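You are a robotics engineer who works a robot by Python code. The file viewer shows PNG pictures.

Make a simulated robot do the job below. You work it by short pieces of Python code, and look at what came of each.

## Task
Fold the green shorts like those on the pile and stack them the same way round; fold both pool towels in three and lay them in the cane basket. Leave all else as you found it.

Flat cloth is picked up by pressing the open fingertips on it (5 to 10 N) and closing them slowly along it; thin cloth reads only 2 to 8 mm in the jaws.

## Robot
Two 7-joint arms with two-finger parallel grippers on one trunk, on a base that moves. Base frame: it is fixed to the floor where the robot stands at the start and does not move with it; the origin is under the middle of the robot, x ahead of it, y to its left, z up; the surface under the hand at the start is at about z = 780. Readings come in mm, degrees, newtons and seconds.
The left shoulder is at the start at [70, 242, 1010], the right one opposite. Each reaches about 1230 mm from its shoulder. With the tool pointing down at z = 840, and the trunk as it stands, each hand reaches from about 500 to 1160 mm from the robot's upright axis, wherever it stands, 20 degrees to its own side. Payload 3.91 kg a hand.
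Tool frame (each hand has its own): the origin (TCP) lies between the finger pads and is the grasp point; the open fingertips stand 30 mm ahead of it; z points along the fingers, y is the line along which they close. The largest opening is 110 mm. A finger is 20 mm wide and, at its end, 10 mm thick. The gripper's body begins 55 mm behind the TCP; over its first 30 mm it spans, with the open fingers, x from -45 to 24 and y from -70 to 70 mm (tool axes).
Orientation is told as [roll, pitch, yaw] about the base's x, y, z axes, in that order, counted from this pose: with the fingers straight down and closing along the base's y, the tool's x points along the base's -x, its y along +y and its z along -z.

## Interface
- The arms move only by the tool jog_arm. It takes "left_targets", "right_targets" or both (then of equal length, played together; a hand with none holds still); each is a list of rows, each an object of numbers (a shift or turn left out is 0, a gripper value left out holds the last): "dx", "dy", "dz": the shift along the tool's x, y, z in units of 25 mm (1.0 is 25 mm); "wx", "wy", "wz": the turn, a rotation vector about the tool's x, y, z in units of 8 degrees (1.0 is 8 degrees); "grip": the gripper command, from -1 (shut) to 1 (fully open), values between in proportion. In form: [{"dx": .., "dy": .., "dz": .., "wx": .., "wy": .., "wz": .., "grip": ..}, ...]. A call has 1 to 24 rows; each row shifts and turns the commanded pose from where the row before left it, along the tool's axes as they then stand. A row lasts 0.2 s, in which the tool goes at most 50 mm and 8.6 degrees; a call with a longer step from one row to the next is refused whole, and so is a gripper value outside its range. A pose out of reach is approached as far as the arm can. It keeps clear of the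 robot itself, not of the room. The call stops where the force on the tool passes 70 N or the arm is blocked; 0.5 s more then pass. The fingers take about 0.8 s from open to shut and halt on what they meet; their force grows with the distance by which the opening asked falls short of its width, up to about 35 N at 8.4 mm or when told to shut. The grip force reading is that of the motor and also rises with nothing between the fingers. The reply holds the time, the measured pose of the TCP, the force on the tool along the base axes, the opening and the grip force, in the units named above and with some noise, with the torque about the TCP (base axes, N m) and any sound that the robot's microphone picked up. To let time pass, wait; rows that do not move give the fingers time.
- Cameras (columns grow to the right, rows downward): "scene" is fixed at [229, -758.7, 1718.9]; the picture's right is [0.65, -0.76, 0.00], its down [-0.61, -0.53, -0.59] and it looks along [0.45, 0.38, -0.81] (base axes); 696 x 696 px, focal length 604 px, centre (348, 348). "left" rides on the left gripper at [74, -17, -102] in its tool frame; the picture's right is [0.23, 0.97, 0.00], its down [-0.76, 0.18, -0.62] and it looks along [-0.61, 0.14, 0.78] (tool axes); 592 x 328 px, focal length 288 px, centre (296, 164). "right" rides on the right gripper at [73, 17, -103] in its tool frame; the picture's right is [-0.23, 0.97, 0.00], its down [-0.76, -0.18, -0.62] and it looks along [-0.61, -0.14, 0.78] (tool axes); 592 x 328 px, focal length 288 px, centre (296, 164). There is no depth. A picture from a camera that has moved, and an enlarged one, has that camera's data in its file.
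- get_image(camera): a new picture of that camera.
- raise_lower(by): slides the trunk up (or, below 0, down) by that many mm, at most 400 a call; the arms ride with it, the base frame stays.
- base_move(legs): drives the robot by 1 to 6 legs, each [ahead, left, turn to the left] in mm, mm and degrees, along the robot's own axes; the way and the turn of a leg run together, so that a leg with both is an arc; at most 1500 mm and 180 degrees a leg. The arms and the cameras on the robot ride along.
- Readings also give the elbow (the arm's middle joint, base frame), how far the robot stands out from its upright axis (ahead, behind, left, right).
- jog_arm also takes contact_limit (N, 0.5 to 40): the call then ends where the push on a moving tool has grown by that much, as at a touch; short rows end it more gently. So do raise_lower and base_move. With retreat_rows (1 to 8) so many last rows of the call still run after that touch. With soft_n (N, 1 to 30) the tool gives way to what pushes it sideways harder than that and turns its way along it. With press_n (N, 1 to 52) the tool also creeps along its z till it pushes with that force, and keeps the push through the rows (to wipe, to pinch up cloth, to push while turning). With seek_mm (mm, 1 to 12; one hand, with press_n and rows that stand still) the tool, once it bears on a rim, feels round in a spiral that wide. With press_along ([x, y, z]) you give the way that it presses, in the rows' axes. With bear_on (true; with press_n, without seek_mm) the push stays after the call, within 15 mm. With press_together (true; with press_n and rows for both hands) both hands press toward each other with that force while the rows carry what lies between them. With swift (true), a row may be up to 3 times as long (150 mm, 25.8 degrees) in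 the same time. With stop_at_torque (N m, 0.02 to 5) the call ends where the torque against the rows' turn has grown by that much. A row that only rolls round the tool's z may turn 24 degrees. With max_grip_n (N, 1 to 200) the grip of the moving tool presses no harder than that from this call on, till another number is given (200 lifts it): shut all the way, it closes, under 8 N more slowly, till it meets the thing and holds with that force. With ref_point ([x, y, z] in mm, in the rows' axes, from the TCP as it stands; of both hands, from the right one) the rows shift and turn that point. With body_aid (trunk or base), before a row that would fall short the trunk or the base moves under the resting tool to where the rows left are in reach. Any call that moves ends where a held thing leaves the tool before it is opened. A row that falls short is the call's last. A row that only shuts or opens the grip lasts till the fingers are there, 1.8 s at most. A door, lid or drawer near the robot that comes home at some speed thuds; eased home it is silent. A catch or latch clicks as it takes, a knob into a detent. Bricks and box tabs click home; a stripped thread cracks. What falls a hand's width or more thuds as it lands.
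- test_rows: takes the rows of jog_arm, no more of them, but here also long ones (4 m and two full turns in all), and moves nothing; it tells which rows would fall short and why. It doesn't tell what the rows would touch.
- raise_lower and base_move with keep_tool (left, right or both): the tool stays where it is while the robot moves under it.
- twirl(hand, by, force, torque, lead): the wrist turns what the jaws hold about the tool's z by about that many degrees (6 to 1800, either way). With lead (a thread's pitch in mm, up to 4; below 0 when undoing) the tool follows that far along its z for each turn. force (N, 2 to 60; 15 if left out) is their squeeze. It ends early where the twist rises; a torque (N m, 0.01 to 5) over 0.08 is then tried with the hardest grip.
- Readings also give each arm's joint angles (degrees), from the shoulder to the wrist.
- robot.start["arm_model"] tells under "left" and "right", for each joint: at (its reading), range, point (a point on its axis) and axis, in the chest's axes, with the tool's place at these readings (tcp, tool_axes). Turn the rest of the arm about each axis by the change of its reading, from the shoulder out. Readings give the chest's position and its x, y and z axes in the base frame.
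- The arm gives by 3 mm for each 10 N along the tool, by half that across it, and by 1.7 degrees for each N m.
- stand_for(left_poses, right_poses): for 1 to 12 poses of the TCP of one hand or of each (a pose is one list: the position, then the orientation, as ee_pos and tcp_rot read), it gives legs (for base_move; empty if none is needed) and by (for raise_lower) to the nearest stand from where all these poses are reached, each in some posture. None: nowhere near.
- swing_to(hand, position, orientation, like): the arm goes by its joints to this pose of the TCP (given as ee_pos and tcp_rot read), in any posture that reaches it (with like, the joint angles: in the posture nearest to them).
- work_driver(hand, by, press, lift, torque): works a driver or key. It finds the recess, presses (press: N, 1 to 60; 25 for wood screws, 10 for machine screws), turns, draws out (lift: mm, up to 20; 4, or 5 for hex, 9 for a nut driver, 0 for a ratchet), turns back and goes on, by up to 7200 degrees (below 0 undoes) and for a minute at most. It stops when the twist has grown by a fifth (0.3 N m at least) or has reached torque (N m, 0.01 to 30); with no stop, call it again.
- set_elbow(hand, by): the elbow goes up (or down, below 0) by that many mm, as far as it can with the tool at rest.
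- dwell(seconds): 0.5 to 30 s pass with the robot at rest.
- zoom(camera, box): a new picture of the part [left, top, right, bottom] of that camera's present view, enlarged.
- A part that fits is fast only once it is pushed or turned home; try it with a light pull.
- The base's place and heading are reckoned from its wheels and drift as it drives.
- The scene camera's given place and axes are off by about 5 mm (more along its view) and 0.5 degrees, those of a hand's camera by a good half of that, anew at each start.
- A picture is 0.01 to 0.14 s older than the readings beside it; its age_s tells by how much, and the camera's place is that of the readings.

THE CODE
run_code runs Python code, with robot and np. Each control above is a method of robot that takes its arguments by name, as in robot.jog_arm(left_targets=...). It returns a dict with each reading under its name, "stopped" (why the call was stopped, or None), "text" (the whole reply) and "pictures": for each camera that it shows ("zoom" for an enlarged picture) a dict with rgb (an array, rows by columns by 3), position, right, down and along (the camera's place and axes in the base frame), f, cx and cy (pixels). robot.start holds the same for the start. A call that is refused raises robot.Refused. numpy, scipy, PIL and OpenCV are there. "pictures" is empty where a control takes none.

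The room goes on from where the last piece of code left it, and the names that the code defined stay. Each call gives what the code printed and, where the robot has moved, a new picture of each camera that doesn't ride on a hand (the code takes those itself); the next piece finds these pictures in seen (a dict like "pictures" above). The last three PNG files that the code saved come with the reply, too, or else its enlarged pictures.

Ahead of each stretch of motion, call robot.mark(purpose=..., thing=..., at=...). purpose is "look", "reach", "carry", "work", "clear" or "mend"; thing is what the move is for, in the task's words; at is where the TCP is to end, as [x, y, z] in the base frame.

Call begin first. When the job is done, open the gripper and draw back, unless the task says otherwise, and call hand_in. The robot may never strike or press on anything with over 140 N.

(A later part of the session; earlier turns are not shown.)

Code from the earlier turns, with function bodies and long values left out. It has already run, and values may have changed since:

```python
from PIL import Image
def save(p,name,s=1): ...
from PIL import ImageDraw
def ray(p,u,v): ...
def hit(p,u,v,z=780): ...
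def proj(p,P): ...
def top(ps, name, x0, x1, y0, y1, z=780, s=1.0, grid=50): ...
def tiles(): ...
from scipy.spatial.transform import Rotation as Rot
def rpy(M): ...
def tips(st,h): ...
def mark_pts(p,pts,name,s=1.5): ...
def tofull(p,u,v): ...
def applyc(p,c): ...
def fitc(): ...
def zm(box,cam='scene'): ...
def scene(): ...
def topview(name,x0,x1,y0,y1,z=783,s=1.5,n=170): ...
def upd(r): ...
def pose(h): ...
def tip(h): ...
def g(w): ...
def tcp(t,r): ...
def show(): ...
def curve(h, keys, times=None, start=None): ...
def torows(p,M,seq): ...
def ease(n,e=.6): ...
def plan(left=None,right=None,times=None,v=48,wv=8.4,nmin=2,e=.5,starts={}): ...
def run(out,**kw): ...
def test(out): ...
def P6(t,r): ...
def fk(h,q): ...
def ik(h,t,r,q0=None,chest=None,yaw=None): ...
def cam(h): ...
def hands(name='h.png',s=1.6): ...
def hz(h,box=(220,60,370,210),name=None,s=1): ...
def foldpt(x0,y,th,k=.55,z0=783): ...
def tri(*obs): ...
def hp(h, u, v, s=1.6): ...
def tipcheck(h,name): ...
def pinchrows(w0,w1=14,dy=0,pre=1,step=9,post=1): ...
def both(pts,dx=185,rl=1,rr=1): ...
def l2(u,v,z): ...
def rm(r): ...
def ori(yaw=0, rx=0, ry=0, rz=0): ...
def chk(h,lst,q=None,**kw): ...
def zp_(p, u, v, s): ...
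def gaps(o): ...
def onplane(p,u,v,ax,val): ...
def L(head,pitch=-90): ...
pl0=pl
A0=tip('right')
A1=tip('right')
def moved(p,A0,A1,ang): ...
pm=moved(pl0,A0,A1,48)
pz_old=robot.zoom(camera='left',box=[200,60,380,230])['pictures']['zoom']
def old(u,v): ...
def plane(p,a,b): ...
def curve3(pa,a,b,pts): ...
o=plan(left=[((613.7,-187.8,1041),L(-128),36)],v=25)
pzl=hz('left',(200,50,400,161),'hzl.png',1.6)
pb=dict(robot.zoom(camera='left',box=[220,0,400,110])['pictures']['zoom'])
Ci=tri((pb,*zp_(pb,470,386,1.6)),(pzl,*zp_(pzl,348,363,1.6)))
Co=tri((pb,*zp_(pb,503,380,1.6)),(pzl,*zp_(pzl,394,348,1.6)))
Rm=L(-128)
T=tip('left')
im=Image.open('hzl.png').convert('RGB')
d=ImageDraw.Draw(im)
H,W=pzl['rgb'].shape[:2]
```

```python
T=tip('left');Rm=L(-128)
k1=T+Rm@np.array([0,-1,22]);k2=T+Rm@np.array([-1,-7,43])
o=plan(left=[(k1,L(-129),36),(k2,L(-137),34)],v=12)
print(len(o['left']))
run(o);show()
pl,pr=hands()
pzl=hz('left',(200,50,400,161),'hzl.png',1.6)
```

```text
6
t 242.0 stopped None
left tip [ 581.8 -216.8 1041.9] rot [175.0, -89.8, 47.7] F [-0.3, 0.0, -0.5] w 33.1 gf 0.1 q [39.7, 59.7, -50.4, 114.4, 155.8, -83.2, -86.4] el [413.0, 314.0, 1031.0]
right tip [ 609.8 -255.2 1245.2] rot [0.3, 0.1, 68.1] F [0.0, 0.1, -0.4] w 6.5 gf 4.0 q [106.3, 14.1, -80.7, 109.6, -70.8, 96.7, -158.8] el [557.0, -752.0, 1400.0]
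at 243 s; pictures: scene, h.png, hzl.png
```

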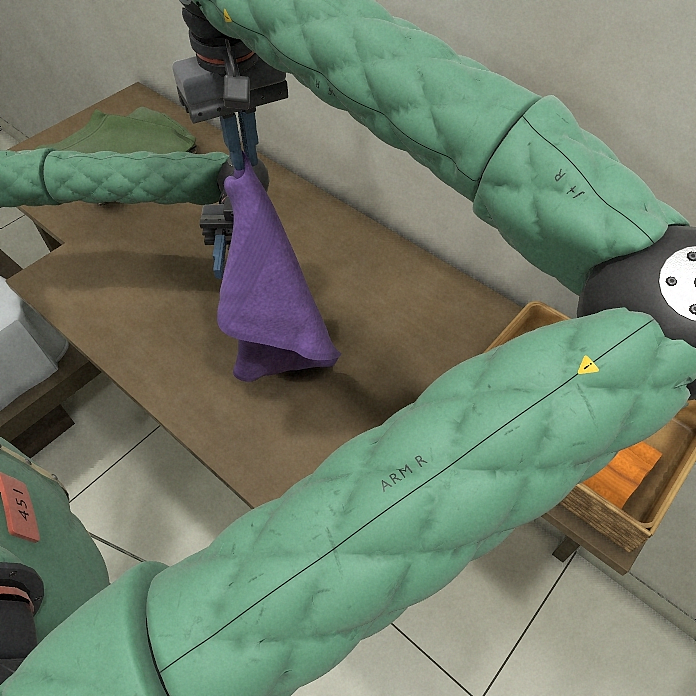

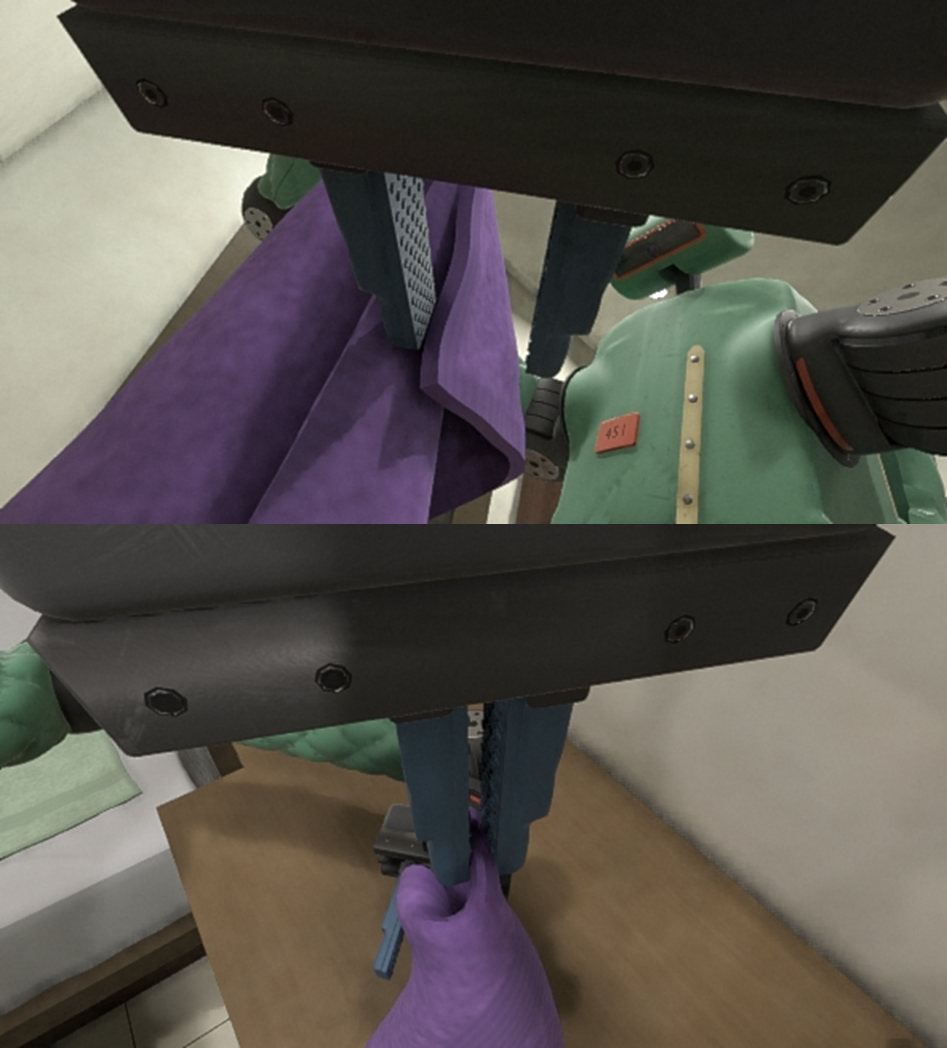

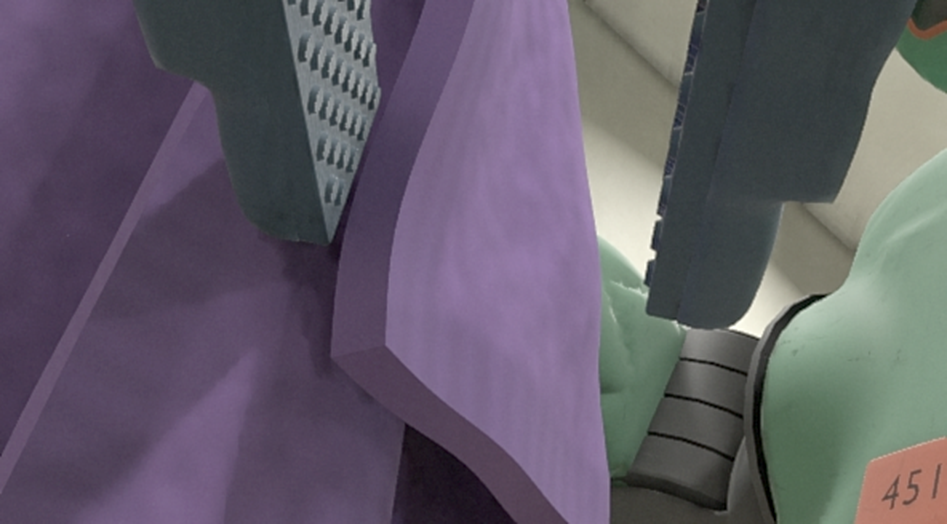

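```python
A=tip('right');T=tip('left');Rm=pose('left')[1]
C0=(Ci[0]+Co[0])/2;r0=np.linalg.norm(C0-A);print(r0)
o_,d=ray(pzl,*zp_(pzl,359.5,351,1.6));d=d/np.linalg.norm(d)
oa,da=ray(pzl,*zp_(pzl,332,356,1.6));ob,db=ray(pzl,*zp_(pzl,387,346,1.6))
for t in range(125,175,5):
    P=o_+d*t
    a=oa+da*(P[2]-oa[2])/da[2];b=ob+db*(P[2]-ob[2])/db[2]
    print(t,P.round(1),round(np.linalg.norm(P-A),1),(Rm.T@(P-T)).round(1),(a-b).round(1),np.linalg.norm(a-b).round(1))
print(Ci[0]-Co[0])
pz=zm((170,120,370,400));save(pz,'z.png',1.4)
p2=hz('left',(230,60,390,180),'hzl2.png',1.8)
```

```text
223.07303728831693
125 [ 599.4 -208.  1014.4] 235.9 [ 27.5   5.5 -19.1] [ 0.1 -7.3  0. ] 7.3
130 [ 596.7 -211.8 1016.2] 233.5 [ 25.7   6.4 -14.5] [ 0.1 -7.6  0. ] 7.6
135 [ 593.9 -215.5 1018. ] 231.1 [23.8  7.3 -9.9] [ 0.1 -7.9  0. ] 7.9
140 [ 591.2 -219.3 1019.9] 228.9 [22.   8.2 -5.4] [ 0.1 -8.2  0. ] 8.2
145 [ 588.5 -223.  1021.7] 226.8 [20.2  9.1 -0.8] [ 0.1 -8.5  0. ] 8.5
150 [ 585.7 -226.8 1023.6] 224.7 [18.3 10.   3.8] [ 0.1 -8.8  0. ] 8.8
155 [ 583.  -230.5 1025.4] 222.8 [16.5 10.9  8.3] [ 0.1 -9.1  0. ] 9.1
160 [ 580.3 -234.3 1027.3] 220.9 [14.7 11.8 12.9] [ 0.1 -9.4  0. ] 9.4
165 [ 577.5 -238.  1029.1] 219.2 [12.8 12.7 17.4] [ 0.1 -9.7  0. ] 9.7
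170 [ 574.8 -241.8 1031. ] 217.5 [11.  13.6 22. ] [  0.1 -10.    0. ] 10.0
[ 1.4 -7.  -1. ]
at 243 s; pictures: z.png, hzl2.png
```

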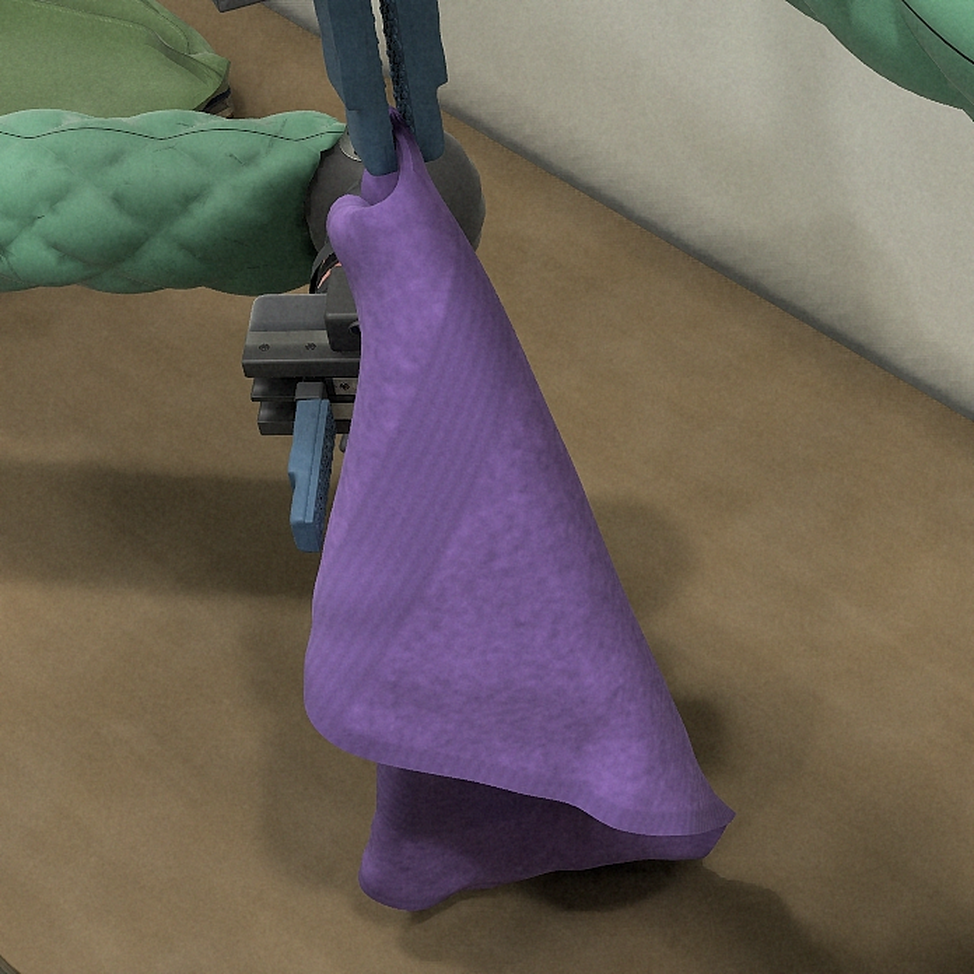

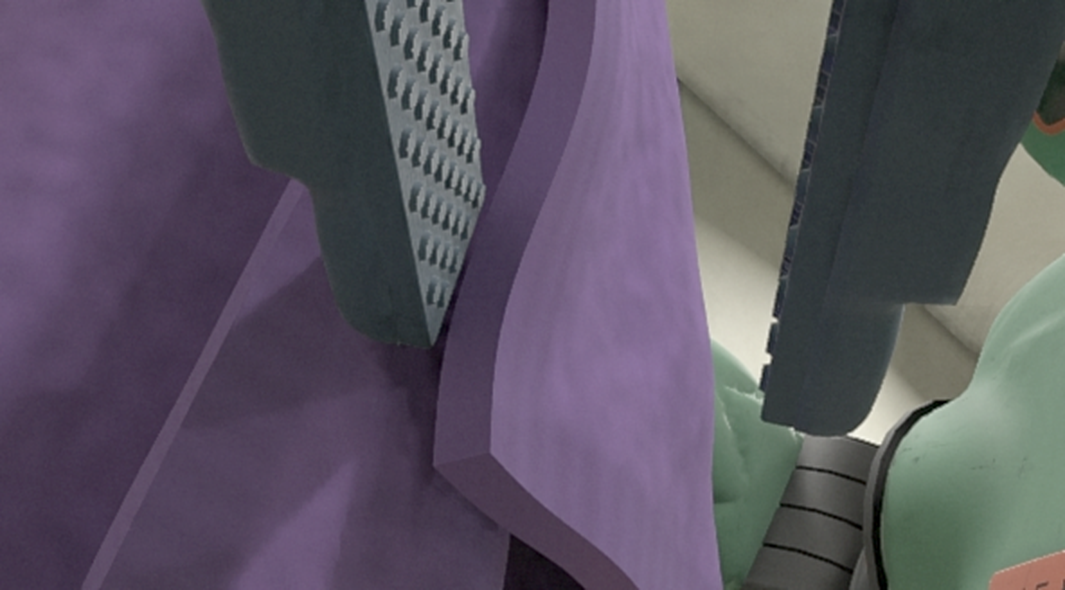

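```python
T=tip('left');Rm=pose('left')[1]
k=T+Rm@np.array([13,5,-2])
o=plan(left=[(k,L(-144),40)],v=6)
print(len(o['left']))
run(o);show()
pl,pr=hands()
pzl=hz('left',(200,50,400,161),'hzl.png',1.6)
```

```text
4
t 244.5 stopped None
left tip [ 586.7 -218.8 1029.2] rot [-15.6, -89.6, -128.3] F [0.1, 0.2, -0.7] w 40.0 gf 0.1 q [41.4, 56.3, -51.9, 111.3, 154.4, -90.0, -85.8] el [433.0, 292.0, 1017.0]
right tip [ 609.9 -255.3 1245.1] rot [0.3, 0.1, 68.1] F [0.1, 0.1, -0.4] w 6.5 gf 4.2 q [106.3, 14.0, -80.7, 109.6, -70.8, 96.7, -158.7] el [557.0, -752.0, 1400.0]
at 245 s; pictures: scene, h.png, hzl.png
```

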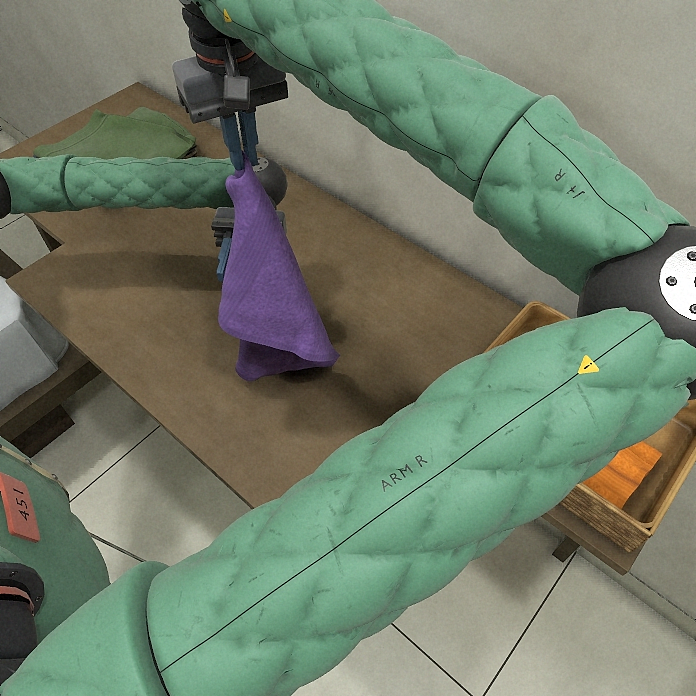

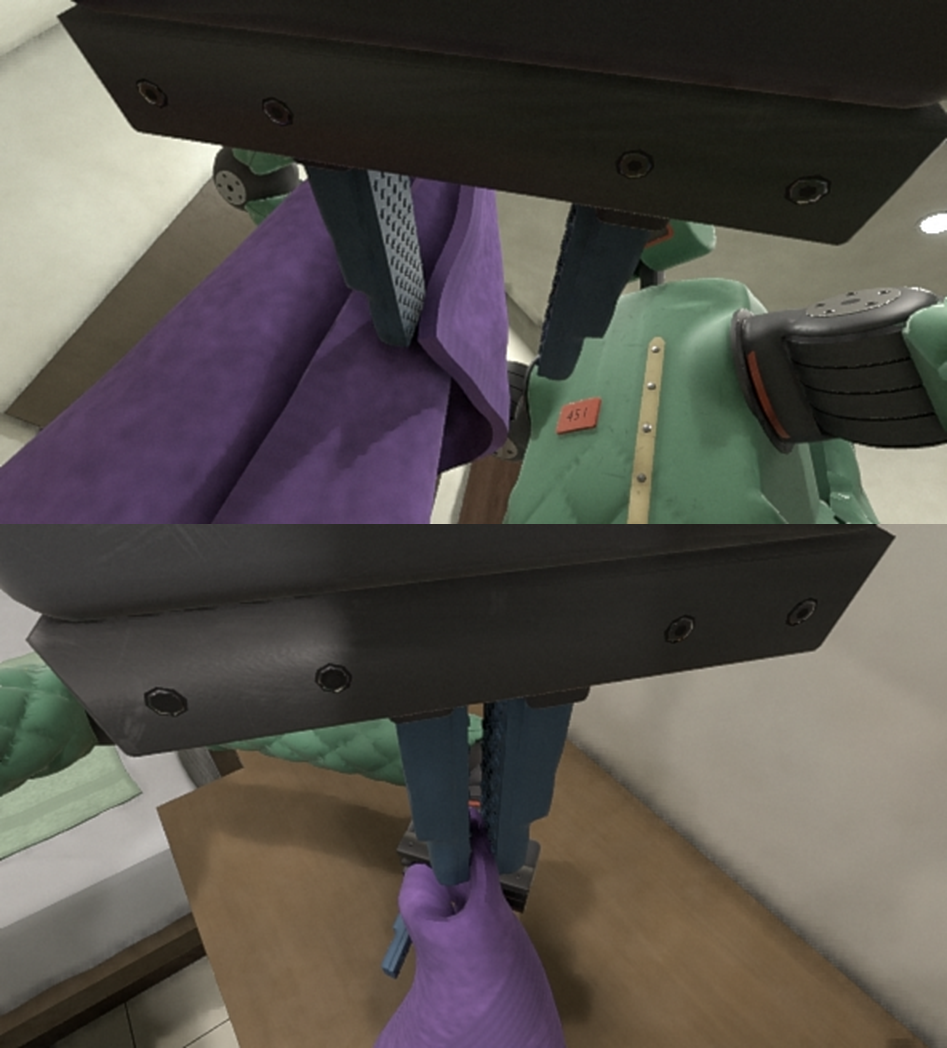

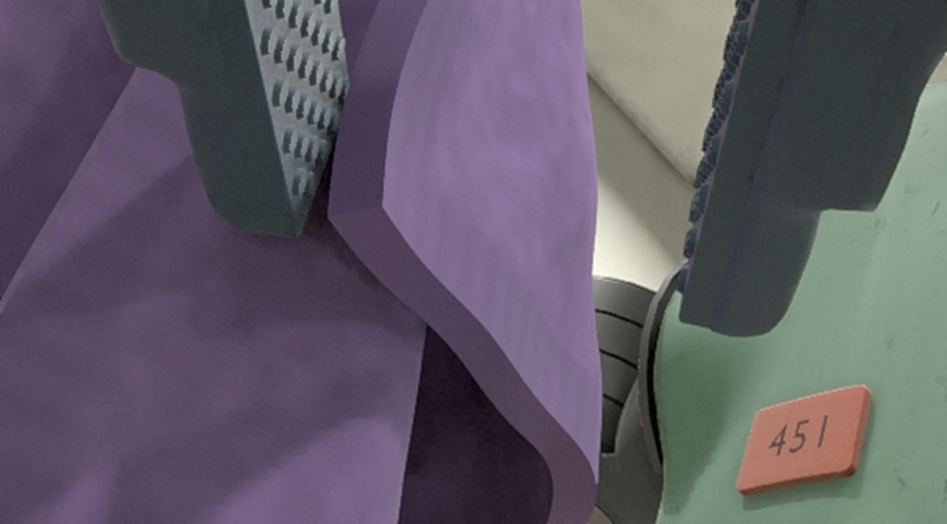

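```python
T=tip('left');Rm=pose('left')[1]
o2,d2=ray(pzl,*zp_(pzl,356,212,1.6));d2=d2/np.linalg.norm(d2)
for t in range(120,170,5):
    P=o_+d*t;Q=o2+d2*t
    print(t,P.round(1),Q.round(1),round(np.linalg.norm(Q-A),1),(Rm.T@(Q-T)).round(1))
p2=hz('left',(250,80,350,160),'hzl2.png',1.8)
```

```text
120 [ 602.1 -204.2 1012.5] [ 614.4 -207.8 1010. ] 240.0 [ 19.4   7.5 -28.7]
125 [ 599.4 -208.  1014.4] [ 611.4 -211.2 1012.2] 237.1 [ 17.2   8.5 -24.4]
130 [ 596.7 -211.8 1016.2] [ 608.5 -214.6 1014.4] 234.3 [ 14.9   9.5 -20. ]
135 [ 593.9 -215.5 1018. ] [ 605.6 -218.  1016.6] 231.6 [ 12.7  10.6 -15.7]
140 [ 591.2 -219.3 1019.9] [ 602.7 -221.4 1018.8] 229.0 [ 10.4  11.6 -11.3]
145 [ 588.5 -223.  1021.7] [ 599.8 -224.8 1021.1] 226.4 [ 8.2 12.6 -7. ]
150 [ 585.7 -226.8 1023.6] [ 596.9 -228.2 1023.3] 223.9 [ 5.9 13.6 -2.6]
155 [ 583.  -230.5 1025.4] [ 593.9 -231.6 1025.5] 221.5 [ 3.7 14.7  1.7]
160 [ 580.3 -234.3 1027.3] [ 591.  -235.  1027.7] 219.2 [ 1.4 15.7  6. ]
165 [ 577.5 -238.  1029.1] [ 588.1 -238.4 1029.9] 217.0 [-0.8 16.7 10.4]
at 245 s; pictures: hzl2.png
```

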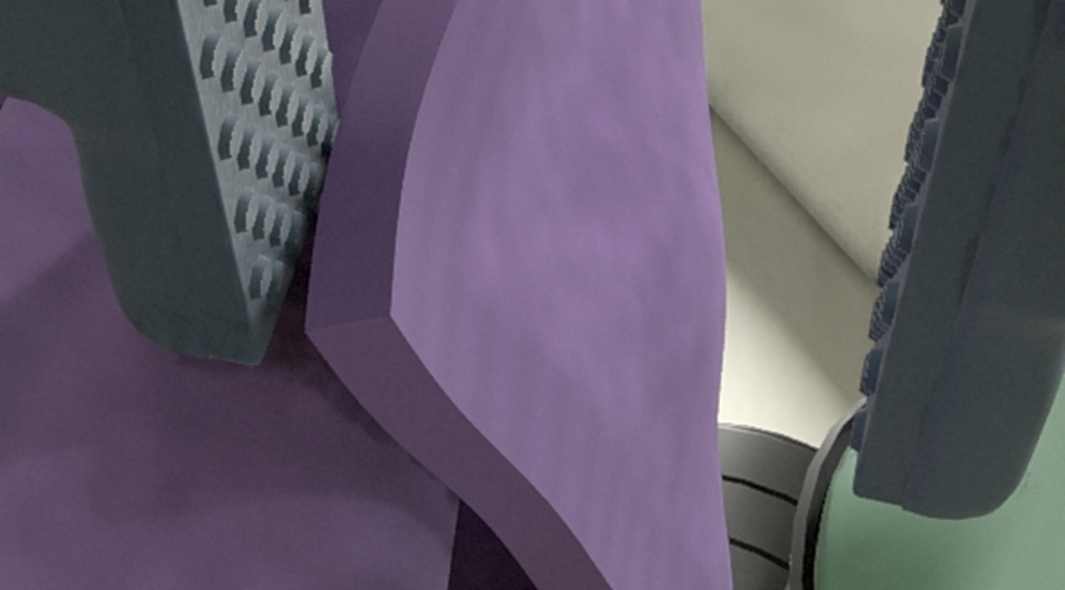

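```python
T=tip('left');Rm=pose('left')[1]
rz=lambda a:Rot.from_euler('z',a,degrees=True).as_matrix()
k1=T+Rm@np.array([3,-2,1]);k2=T+Rm@np.array([3,-13,8]);k3=T+Rm@np.array([-6,-20,13])
o=plan(left=[(k1,L(-145)@rz(-13),40),(k2,L(-150)@rz(-15),38),(k3,L(-152)@rz(-12),34)],v=7,wv=5)
print(len(o['left']));test(o)
run(o);show()
pl,pr=hands()
pzl=hz('left',(200,50,400,161),'hzl.png',1.6)
```

```text
9
9 rows: every row is in reach
t 247.1 stopped None
left tip [ 564.3 -210.6 1035.3] rot [-90.4, -77.9, -61.5] F [-0.3, 0.2, -0.6] w 33.8 gf 0.1 q [44.4, 56.1, -55.6, 112.3, 155.9, -95.4, -74.5] el [445.0, 289.0, 1026.0]
right tip [ 609.7 -255.2 1245.5] rot [0.3, 0.1, 68.1] F [-0.2, 0.0, -0.3] w 6.5 gf 3.5 q [106.2, 14.0, -80.7, 109.6, -70.8, 96.6, -158.7] el [557.0, -752.0, 1400.0]
at 249 s; pictures: scene, h.png, hzl.png
```

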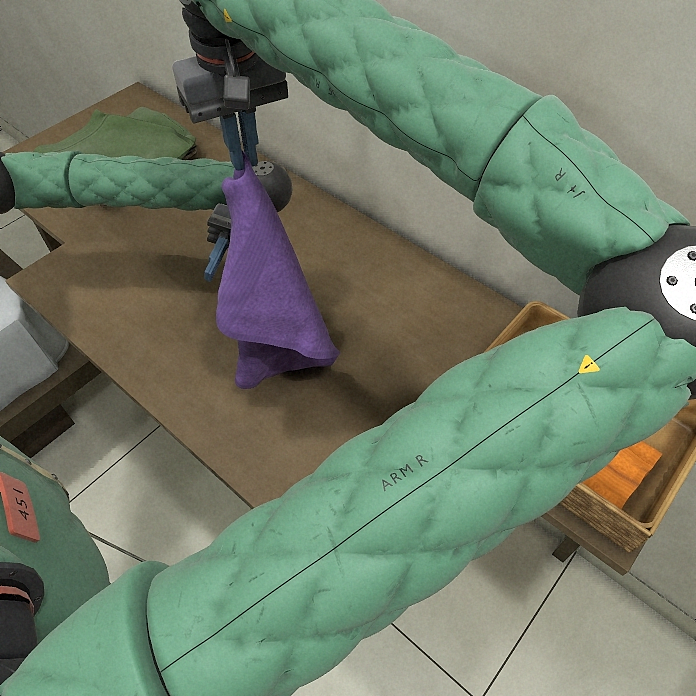

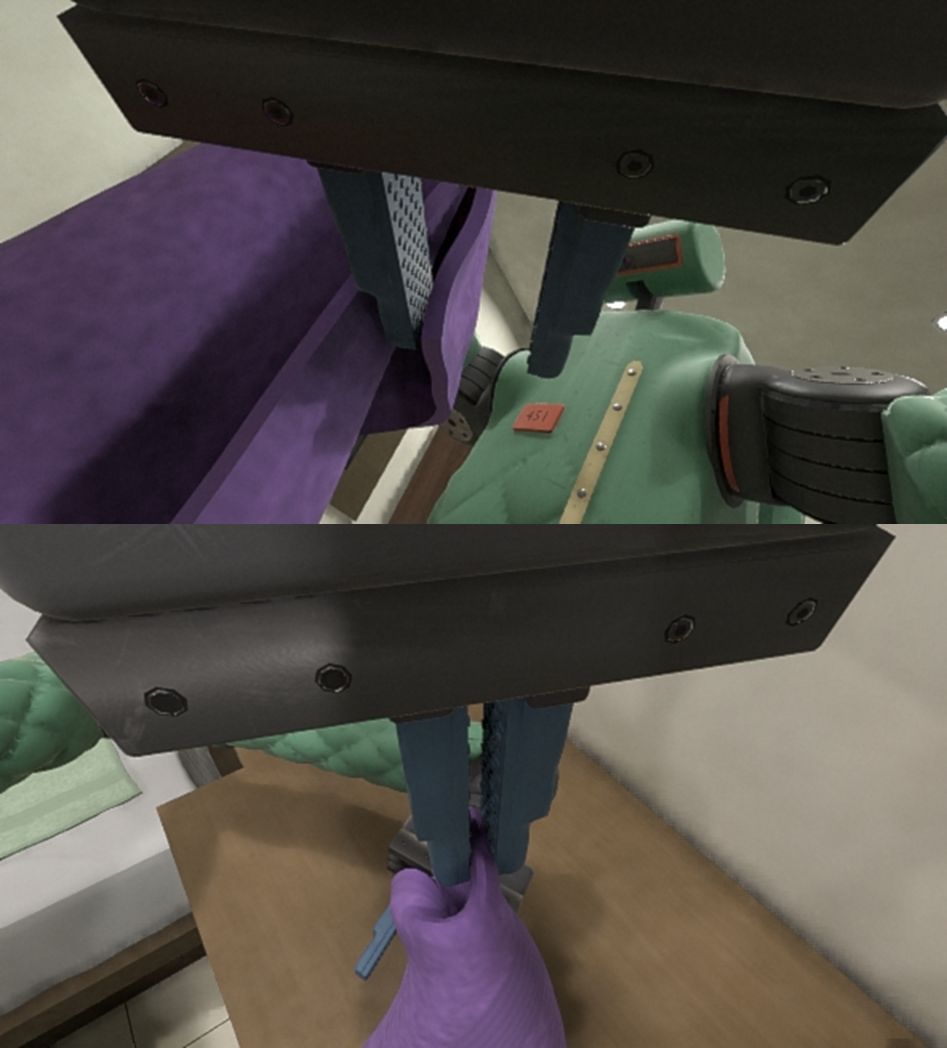

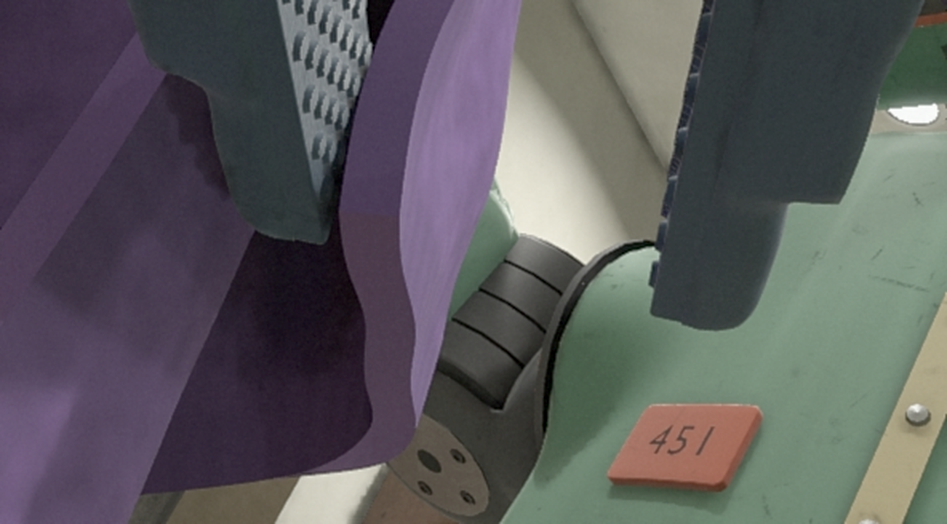

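```python
T=tip('left');Rm=pose('left')[1]
o2,d2=ray(pzl,*zp_(pzl,370,215,1.6));d2=d2/np.linalg.norm(d2)
for t in range(125,160,5):
    Q=o2+d2*t;print(t,Q.round(1),round(np.linalg.norm(Q-A),1),(Rm.T@(Q-T)).round(1))
k=T+Rm@np.array([-4,9,20])
o=plan(left=[(k,L(-141)@rz(-8),30)],v=8,wv=5)
print(len(o['left']))
run(o);show()
pl,pr=hands()
pzl=hz('left',(200,70,400,181),'hzl.png',1.6)
```

```text
125 [ 587.2 -202.5 1016.9] 235.4 [ 17.3   7.4 -24. ]
130 [ 584.  -205.8 1018.9] 233.1 [ 15.    8.3 -19.7]
135 [ 580.9 -209.1 1020.9] 230.8 [ 12.8   9.3 -15.3]
140 [ 577.7 -212.4 1022.9] 228.6 [ 10.5  10.3 -11. ]
145 [ 574.5 -215.7 1024.9] 226.6 [ 8.2 11.3 -6.6]
150 [ 571.4 -219.  1026.9] 224.6 [ 6.  12.2 -2.3]
155 [ 568.2 -222.3 1028.9] 222.7 [ 3.7 13.2  2.1]
4
t 249.9 stopped None
left tip [ 551.2 -228.9 1037.5] rot [-90.5, -82.1, -50.5] F [-0.3, 0.2, -0.7] w 29.9 gf 0.0 q [40.1, 59.1, -52.5, 117.0, 155.0, -83.5, -78.6] el [417.0, 310.0, 1028.0]
right tip [ 609.7 -255.4 1245.3] rot [0.3, 0.1, 68.1] F [-0.1, -0.1, -0.4] w 6.5 gf 4.0 q [106.2, 14.1, -80.7, 109.6, -70.8, 96.6, -158.8] el [557.0, -752.0, 1400.0]
at 250 s; pictures: scene, h.png, hzl.png
```

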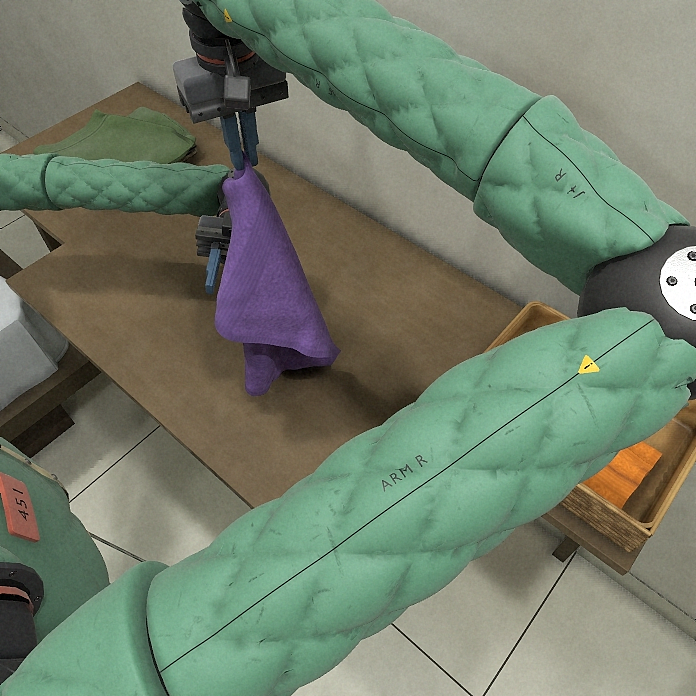

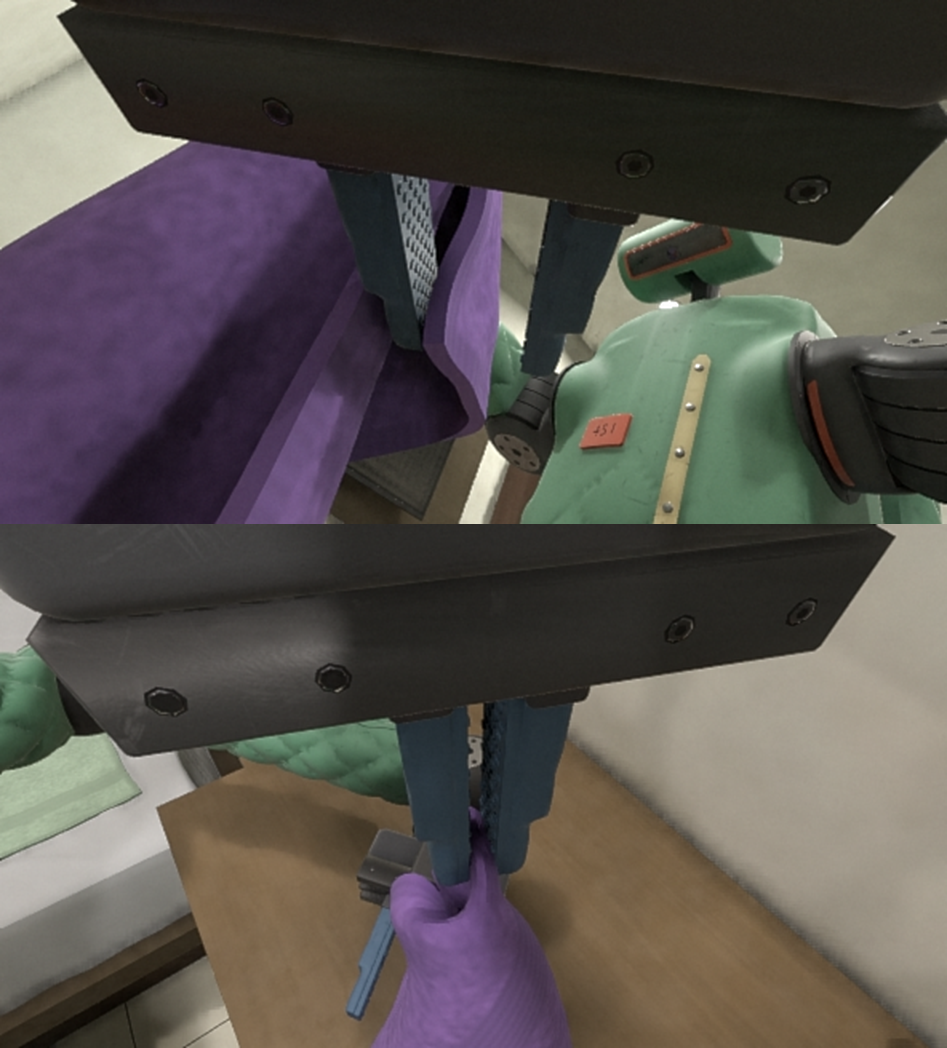

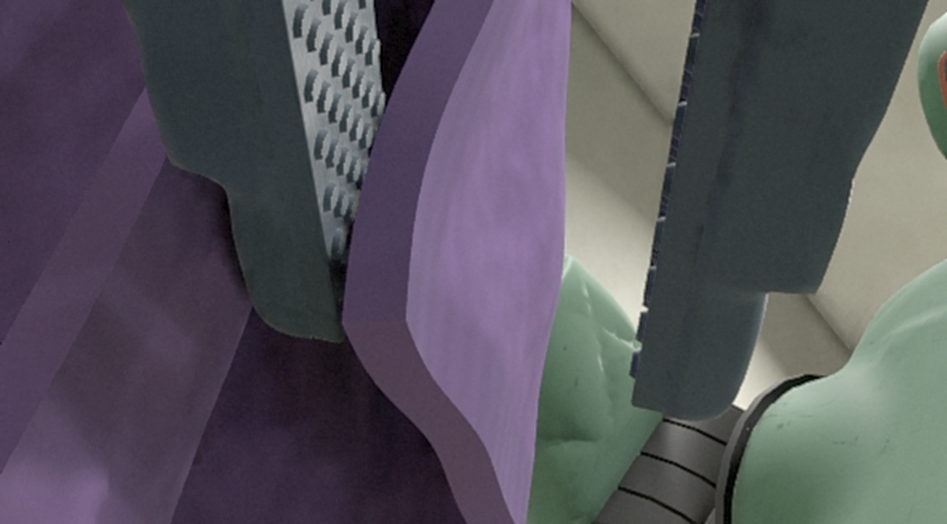

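```python
T=tip('left');Rm=pose('left')[1]
o2,d2=ray(pzl,*zp_(pzl,375,320,1.6));d2=d2/np.linalg.norm(d2)
for t in range(125,155,5):
    Q=o2+d2*t;print(t,Q.round(1),round(np.linalg.norm(Q-A),1),(Rm.T@(Q-T)).round(1))
r=upd(robot.jog_arm(left_targets=[{'grip':g(20),'dz':.06},{'grip':g(11),'dz':.06},{'grip':-1.0},{}]));show()
pl,pr=hands()
pzl=hz('left',(200,70,400,181),'hzl.png',1.6)
```

```text
125 [ 572.2 -216.9 1019. ] 232.5 [ 17.8   6.5 -23.9]
130 [ 569.6 -220.7 1021.1] 230.3 [ 15.6   7.4 -19.5]
135 [ 567.  -224.4 1023.1] 228.2 [ 13.3   8.4 -15.1]
140 [ 564.4 -228.1 1025.2] 226.2 [ 11.1   9.3 -10.8]
145 [ 561.8 -231.8 1027.3] 224.3 [ 8.9 10.3 -6.4]
150 [ 559.2 -235.5 1029.4] 222.5 [ 6.7 11.2 -2. ]
t 256.1 stopped None
left tip [ 548.8 -230.3 1037.1] rot [-92.1, -82.0, -48.9] F [-0.1, 0.1, -0.6] w 3.6 gf 6.1 q [39.8, 59.1, -52.5, 117.3, 155.0, -83.2, -78.6] el [416.0, 311.0, 1027.0]
right tip [ 609.8 -255.3 1245.2] rot [0.3, 0.1, 68.1] F [-0.1, 0.0, -0.4] w 6.5 gf 3.8 q [106.2, 14.1, -80.7, 109.6, -70.8, 96.6, -158.7] el [557.0, -752.0, 1400.0]
at 256 s; pictures: scene, h.png, hzl.png
```

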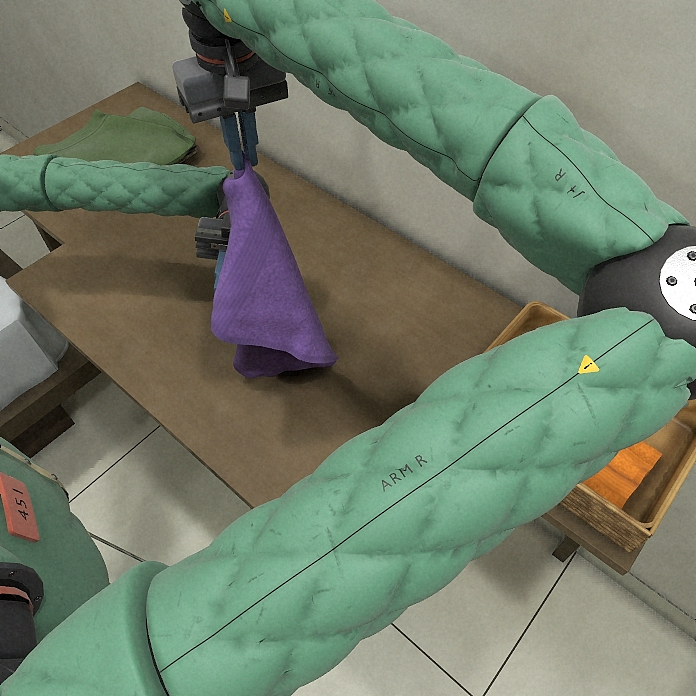

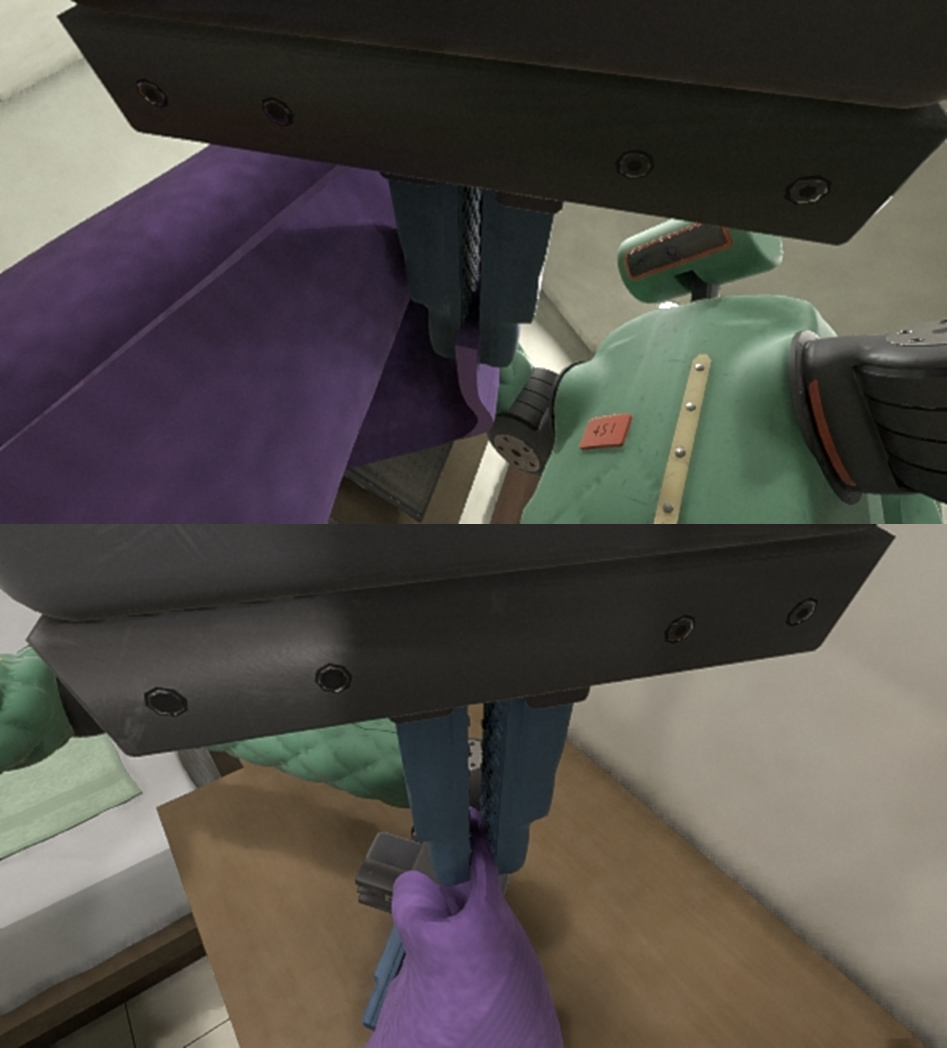

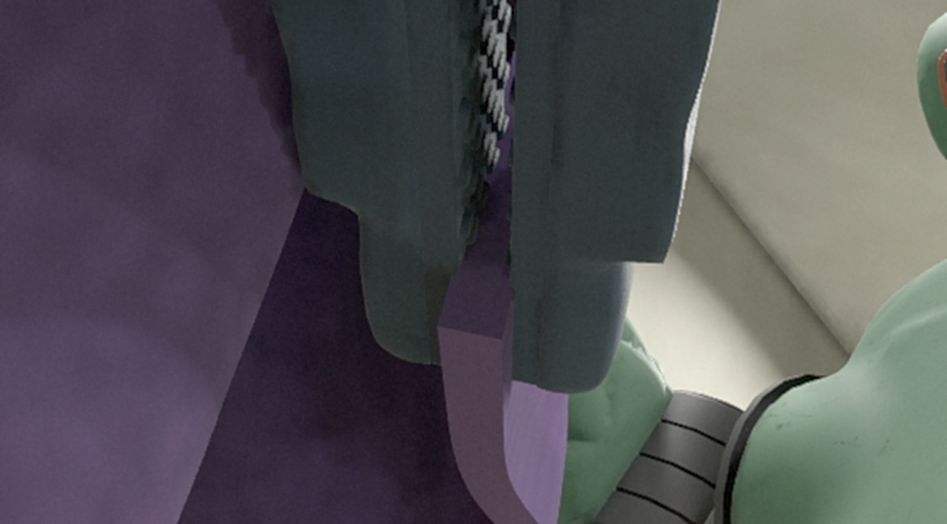

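```python
LK=[((575,-185,1052),L(-130,-84)@rz(-4)),((660,-115,1110),L(-112,-58)),((770,-68,1190),L(-97,-26)),((860,-56,1236),L(-90,-6))]
RK=[((630,-258,1245),ori(48)),((700,-268,1236),ori(0)),((790,-278,1215),ori(-55)),((860,-283,1196),ori(-90))]
chk('left',LK+[((930,-45,1235),ori(-90,-5)),((700,-45,1050),ori(-90,-5)),((510,-45,920),ori(-90,-5)),((640,-45,880),ori(-90,-5,10)),((725,-45,808),ori(-90,-5,35))])
chk('right',RK+[((930,-283,1191),ori(-90)),((720,-283,1015),ori(-90)),((545,-283,895),ori(-90)),((640,-283,870),ori(-90,0,-20)),((690,-283,810),ori(-90,0,-25))])
o=plan(left=LK,right=RK,times=None,v=40,wv=8.2);print(len(o['left']));test(o);gaps(o)
```

```text
left [ 575 -185 1052] [-34. -83. -96.] err 0.0 [ 39.  67. -49. 118. 154. -78. -83.] elbow [ 382.  356. 1071.]
left [ 660 -115 1110] [  -0.  -58. -112.] err 0.0 [ 49.  75. -45. 117. 136. -75. -69.] elbow [ 362.  389. 1153.]
left [ 770  -68 1190] [  0. -26. -97.] err 0.0 [ 71.  66. -50. 109. 109. -96. -44.] elbow [ 450.  344. 1187.]
left [ 860  -56 1236] [  0.  -6. -90.] err 0.0 [  84.   55.  -58.   96.   94. -113.  -40.] elbow [ 536.  274. 1228.]
left [ 930  -45 1235] [  0.  -5. -90.] err 0.0 [  86.   51.  -61.   85.   89. -113.  -47.] elbow [ 566.  240. 1237.]
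left [ 700  -45 1050] [  0.  -5. -90.] err 0.0 [ 71.  72. -65. 123.  91. -95. -32.] elbow [ 407.  372. 1194.]
left [510 -45 920] [  0.  -5. -90.] err 4.0 [ 57.  85. -73. 144.  78. -79. -22.] elbow [ 297.  420. 1208.]
left [640 -45 880] [-10.  -5. -89.] err 0.0 [ 60.  73. -73. 123.  87. -85. -32.] elbow [ 387.  377. 1155.]
left [725 -45 808] [-35.  -4. -87.] err 0.0 [  59.   58.  -76.   95.  101. -101.  -43.] elbow [ 481.  296. 1089.]
right [ 630 -258 1245] [ 0.  0. 48.] err 0.0 [ 107.   14.  -83.  107.  -71.   95. -142.] elbow [ 557. -750. 1409.]
right [ 700 -268 1236] [0. 0. 0.] err 0.0 [ 110.   14.  -90.   99.  -70.   92. -103.] elbow [ 552. -745. 1429.]
right [ 790 -278 1215] [  0.   0. -55.] err 0.0 [112.  11. -98.  88. -69.  88. -59.] elbow [ 555. -720. 1440.]
right [ 860 -283 1196] [  0.   0. -90.] err 0.0 [ 111.    8. -102.   77.  -67.   86.  -32.] elbow [ 565. -687. 1436.]
right [ 930 -283 1191] [  0.   0. -90.] err 0.0 [ 109.    3. -103.   63.  -68.   88.  -40.] elbow [ 581. -642. 1414.]
right [ 720 -283 1015] [  0.   0. -90.] err 0.0 [ 105.   13. -108.  102.  -78.   73.  -14.] elbow [ 571. -740. 1375.]
right [ 545 -283  895] [  0.   0. -90.] err 0.0 [  99.   13. -114.  121.  -94.   67.    9.] elbow [ 582. -740. 1316.]
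right [ 640 -283  870] [ 20.   0. -90.] err 0.0 [  99.   11. -118.  118. -117.   67.   17.] elbow [ 587. -725. 1311.]
right [ 690 -283  810] [ 25.   0. -90.] err 0.0 [  94.    9. -122.  111. -126.   64.   18.] elbow [ 595. -711. 1268.]
25
25 rows: every row is in reach
[217. 216. 215. 214. 213. 211. 209. 207. 205. 204. 203. 202. 202. 203.
 205. 207. 209. 212. 214. 217. 220. 223. 226. 228. 230.]
at 256 s; pictures: scene
```

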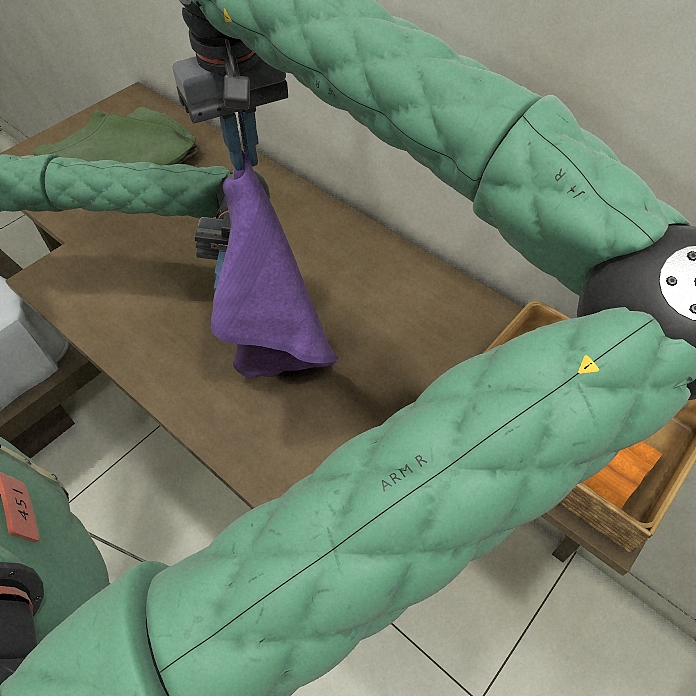

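```python
LK=[((575,-183,1054),L(-130,-84)@rz(-4)),((660,-108,1122),L(-112,-58)),((770,-62,1208),ori(-90,-27,-5,-6)),((870,-56,1252),ori(-90,-9,-10))]
RK=[((630,-258,1247),ori(48)),((700,-268,1246),ori(0)),((790,-278,1232),ori(-55)),((870,-283,1210),ori(-90,0,-5))]
o=plan(left=LK,right=RK,v=40,wv=8.4);print(len(o['left']));gaps(o)
if len(o['left'])>24: o=plan(left=LK,right=RK,v=40,wv=8.55,e=.35);print(len(o['left']))
test(o)
robot.mark(purpose='work',thing='purple pool towel: spread it between both hands',at=[870,-283,1240])
run(o);show()
ps=scene();pl,pr=hands()
```

```text
25
[218. 217. 216. 215. 214. 212. 210. 209. 208. 207. 207. 207. 208. 210.
 212. 214. 216. 218. 220. 221. 223. 225. 227. 229. 231.]
23
23 rows: every row is in reach
t 261.4 stopped None
left tip [ 868.7  -56.8 1253.9] rot [10.3, -8.6, -91.6] F [0.0, 0.1, -0.9] w 3.6 gf 5.7 q [82.5, 57.7, -53.8, 101.3, 88.8, -106.6, -40.7] el [516.0, 287.0, 1226.0]
right tip [ 869.7 -283.4 1211.1] rot [5.1, 0.0, -89.7] F [-0.3, 0.2, 0.1] w 6.5 gf 3.6 q [113.8, 8.6, -102.2, 80.0, -70.3, 83.3, -30.4] el [552.0, -700.0, 1456.0]
at 263 s; pictures: scene, h.png
```

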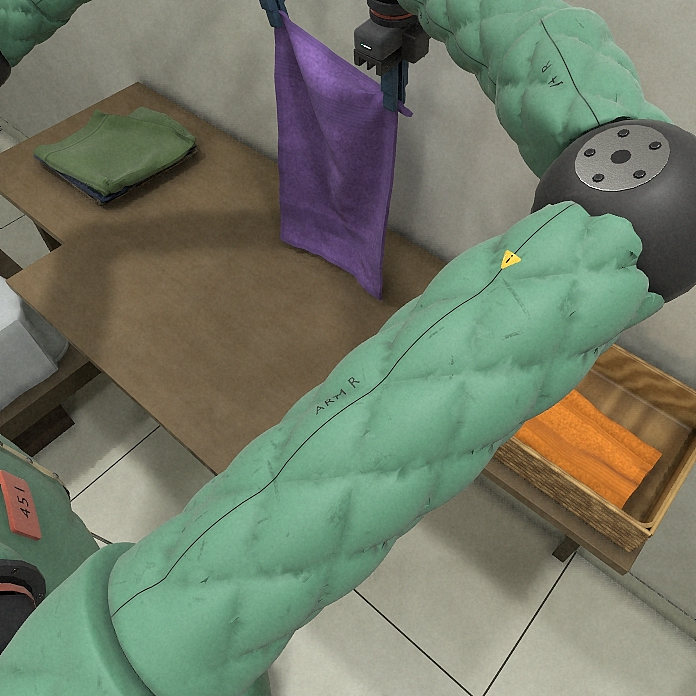

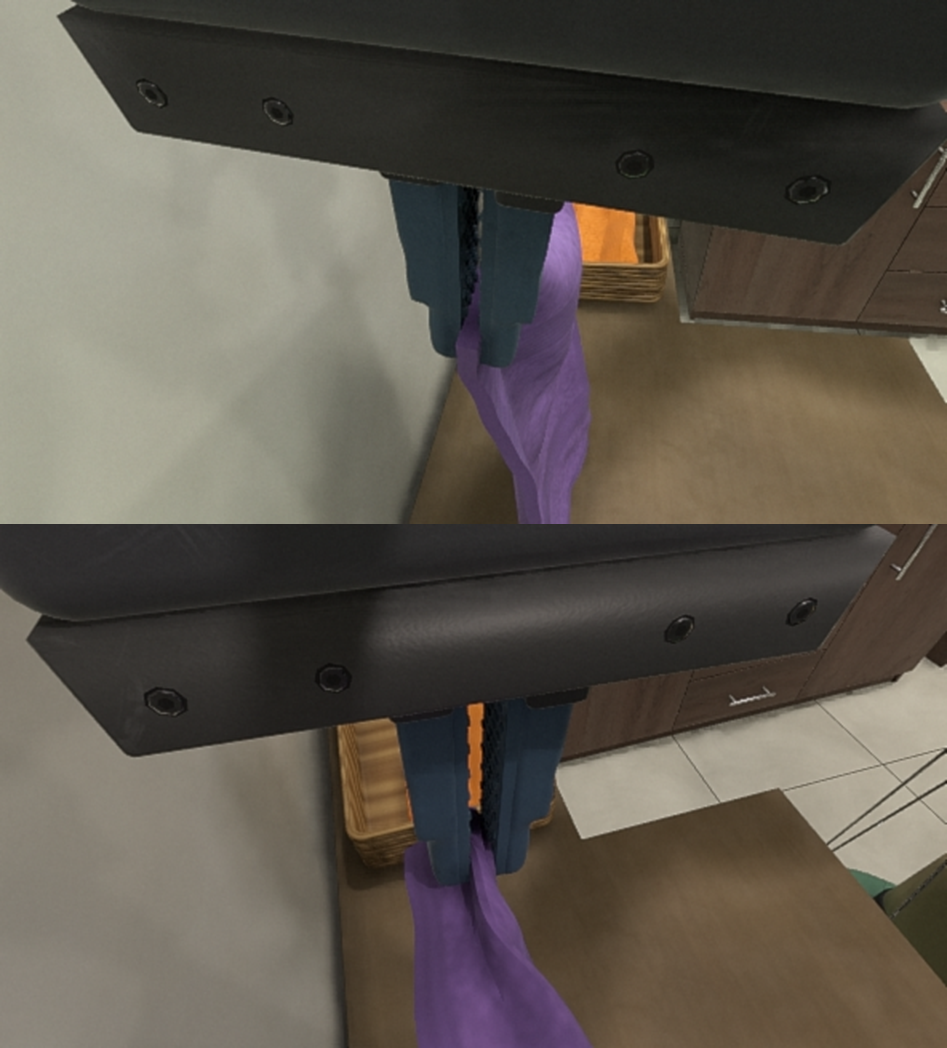

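```python
pz=zm((190,0,500,310));save(pz,'z.png',1.5)
```

```text
at 265 s; pictures: z.png
```

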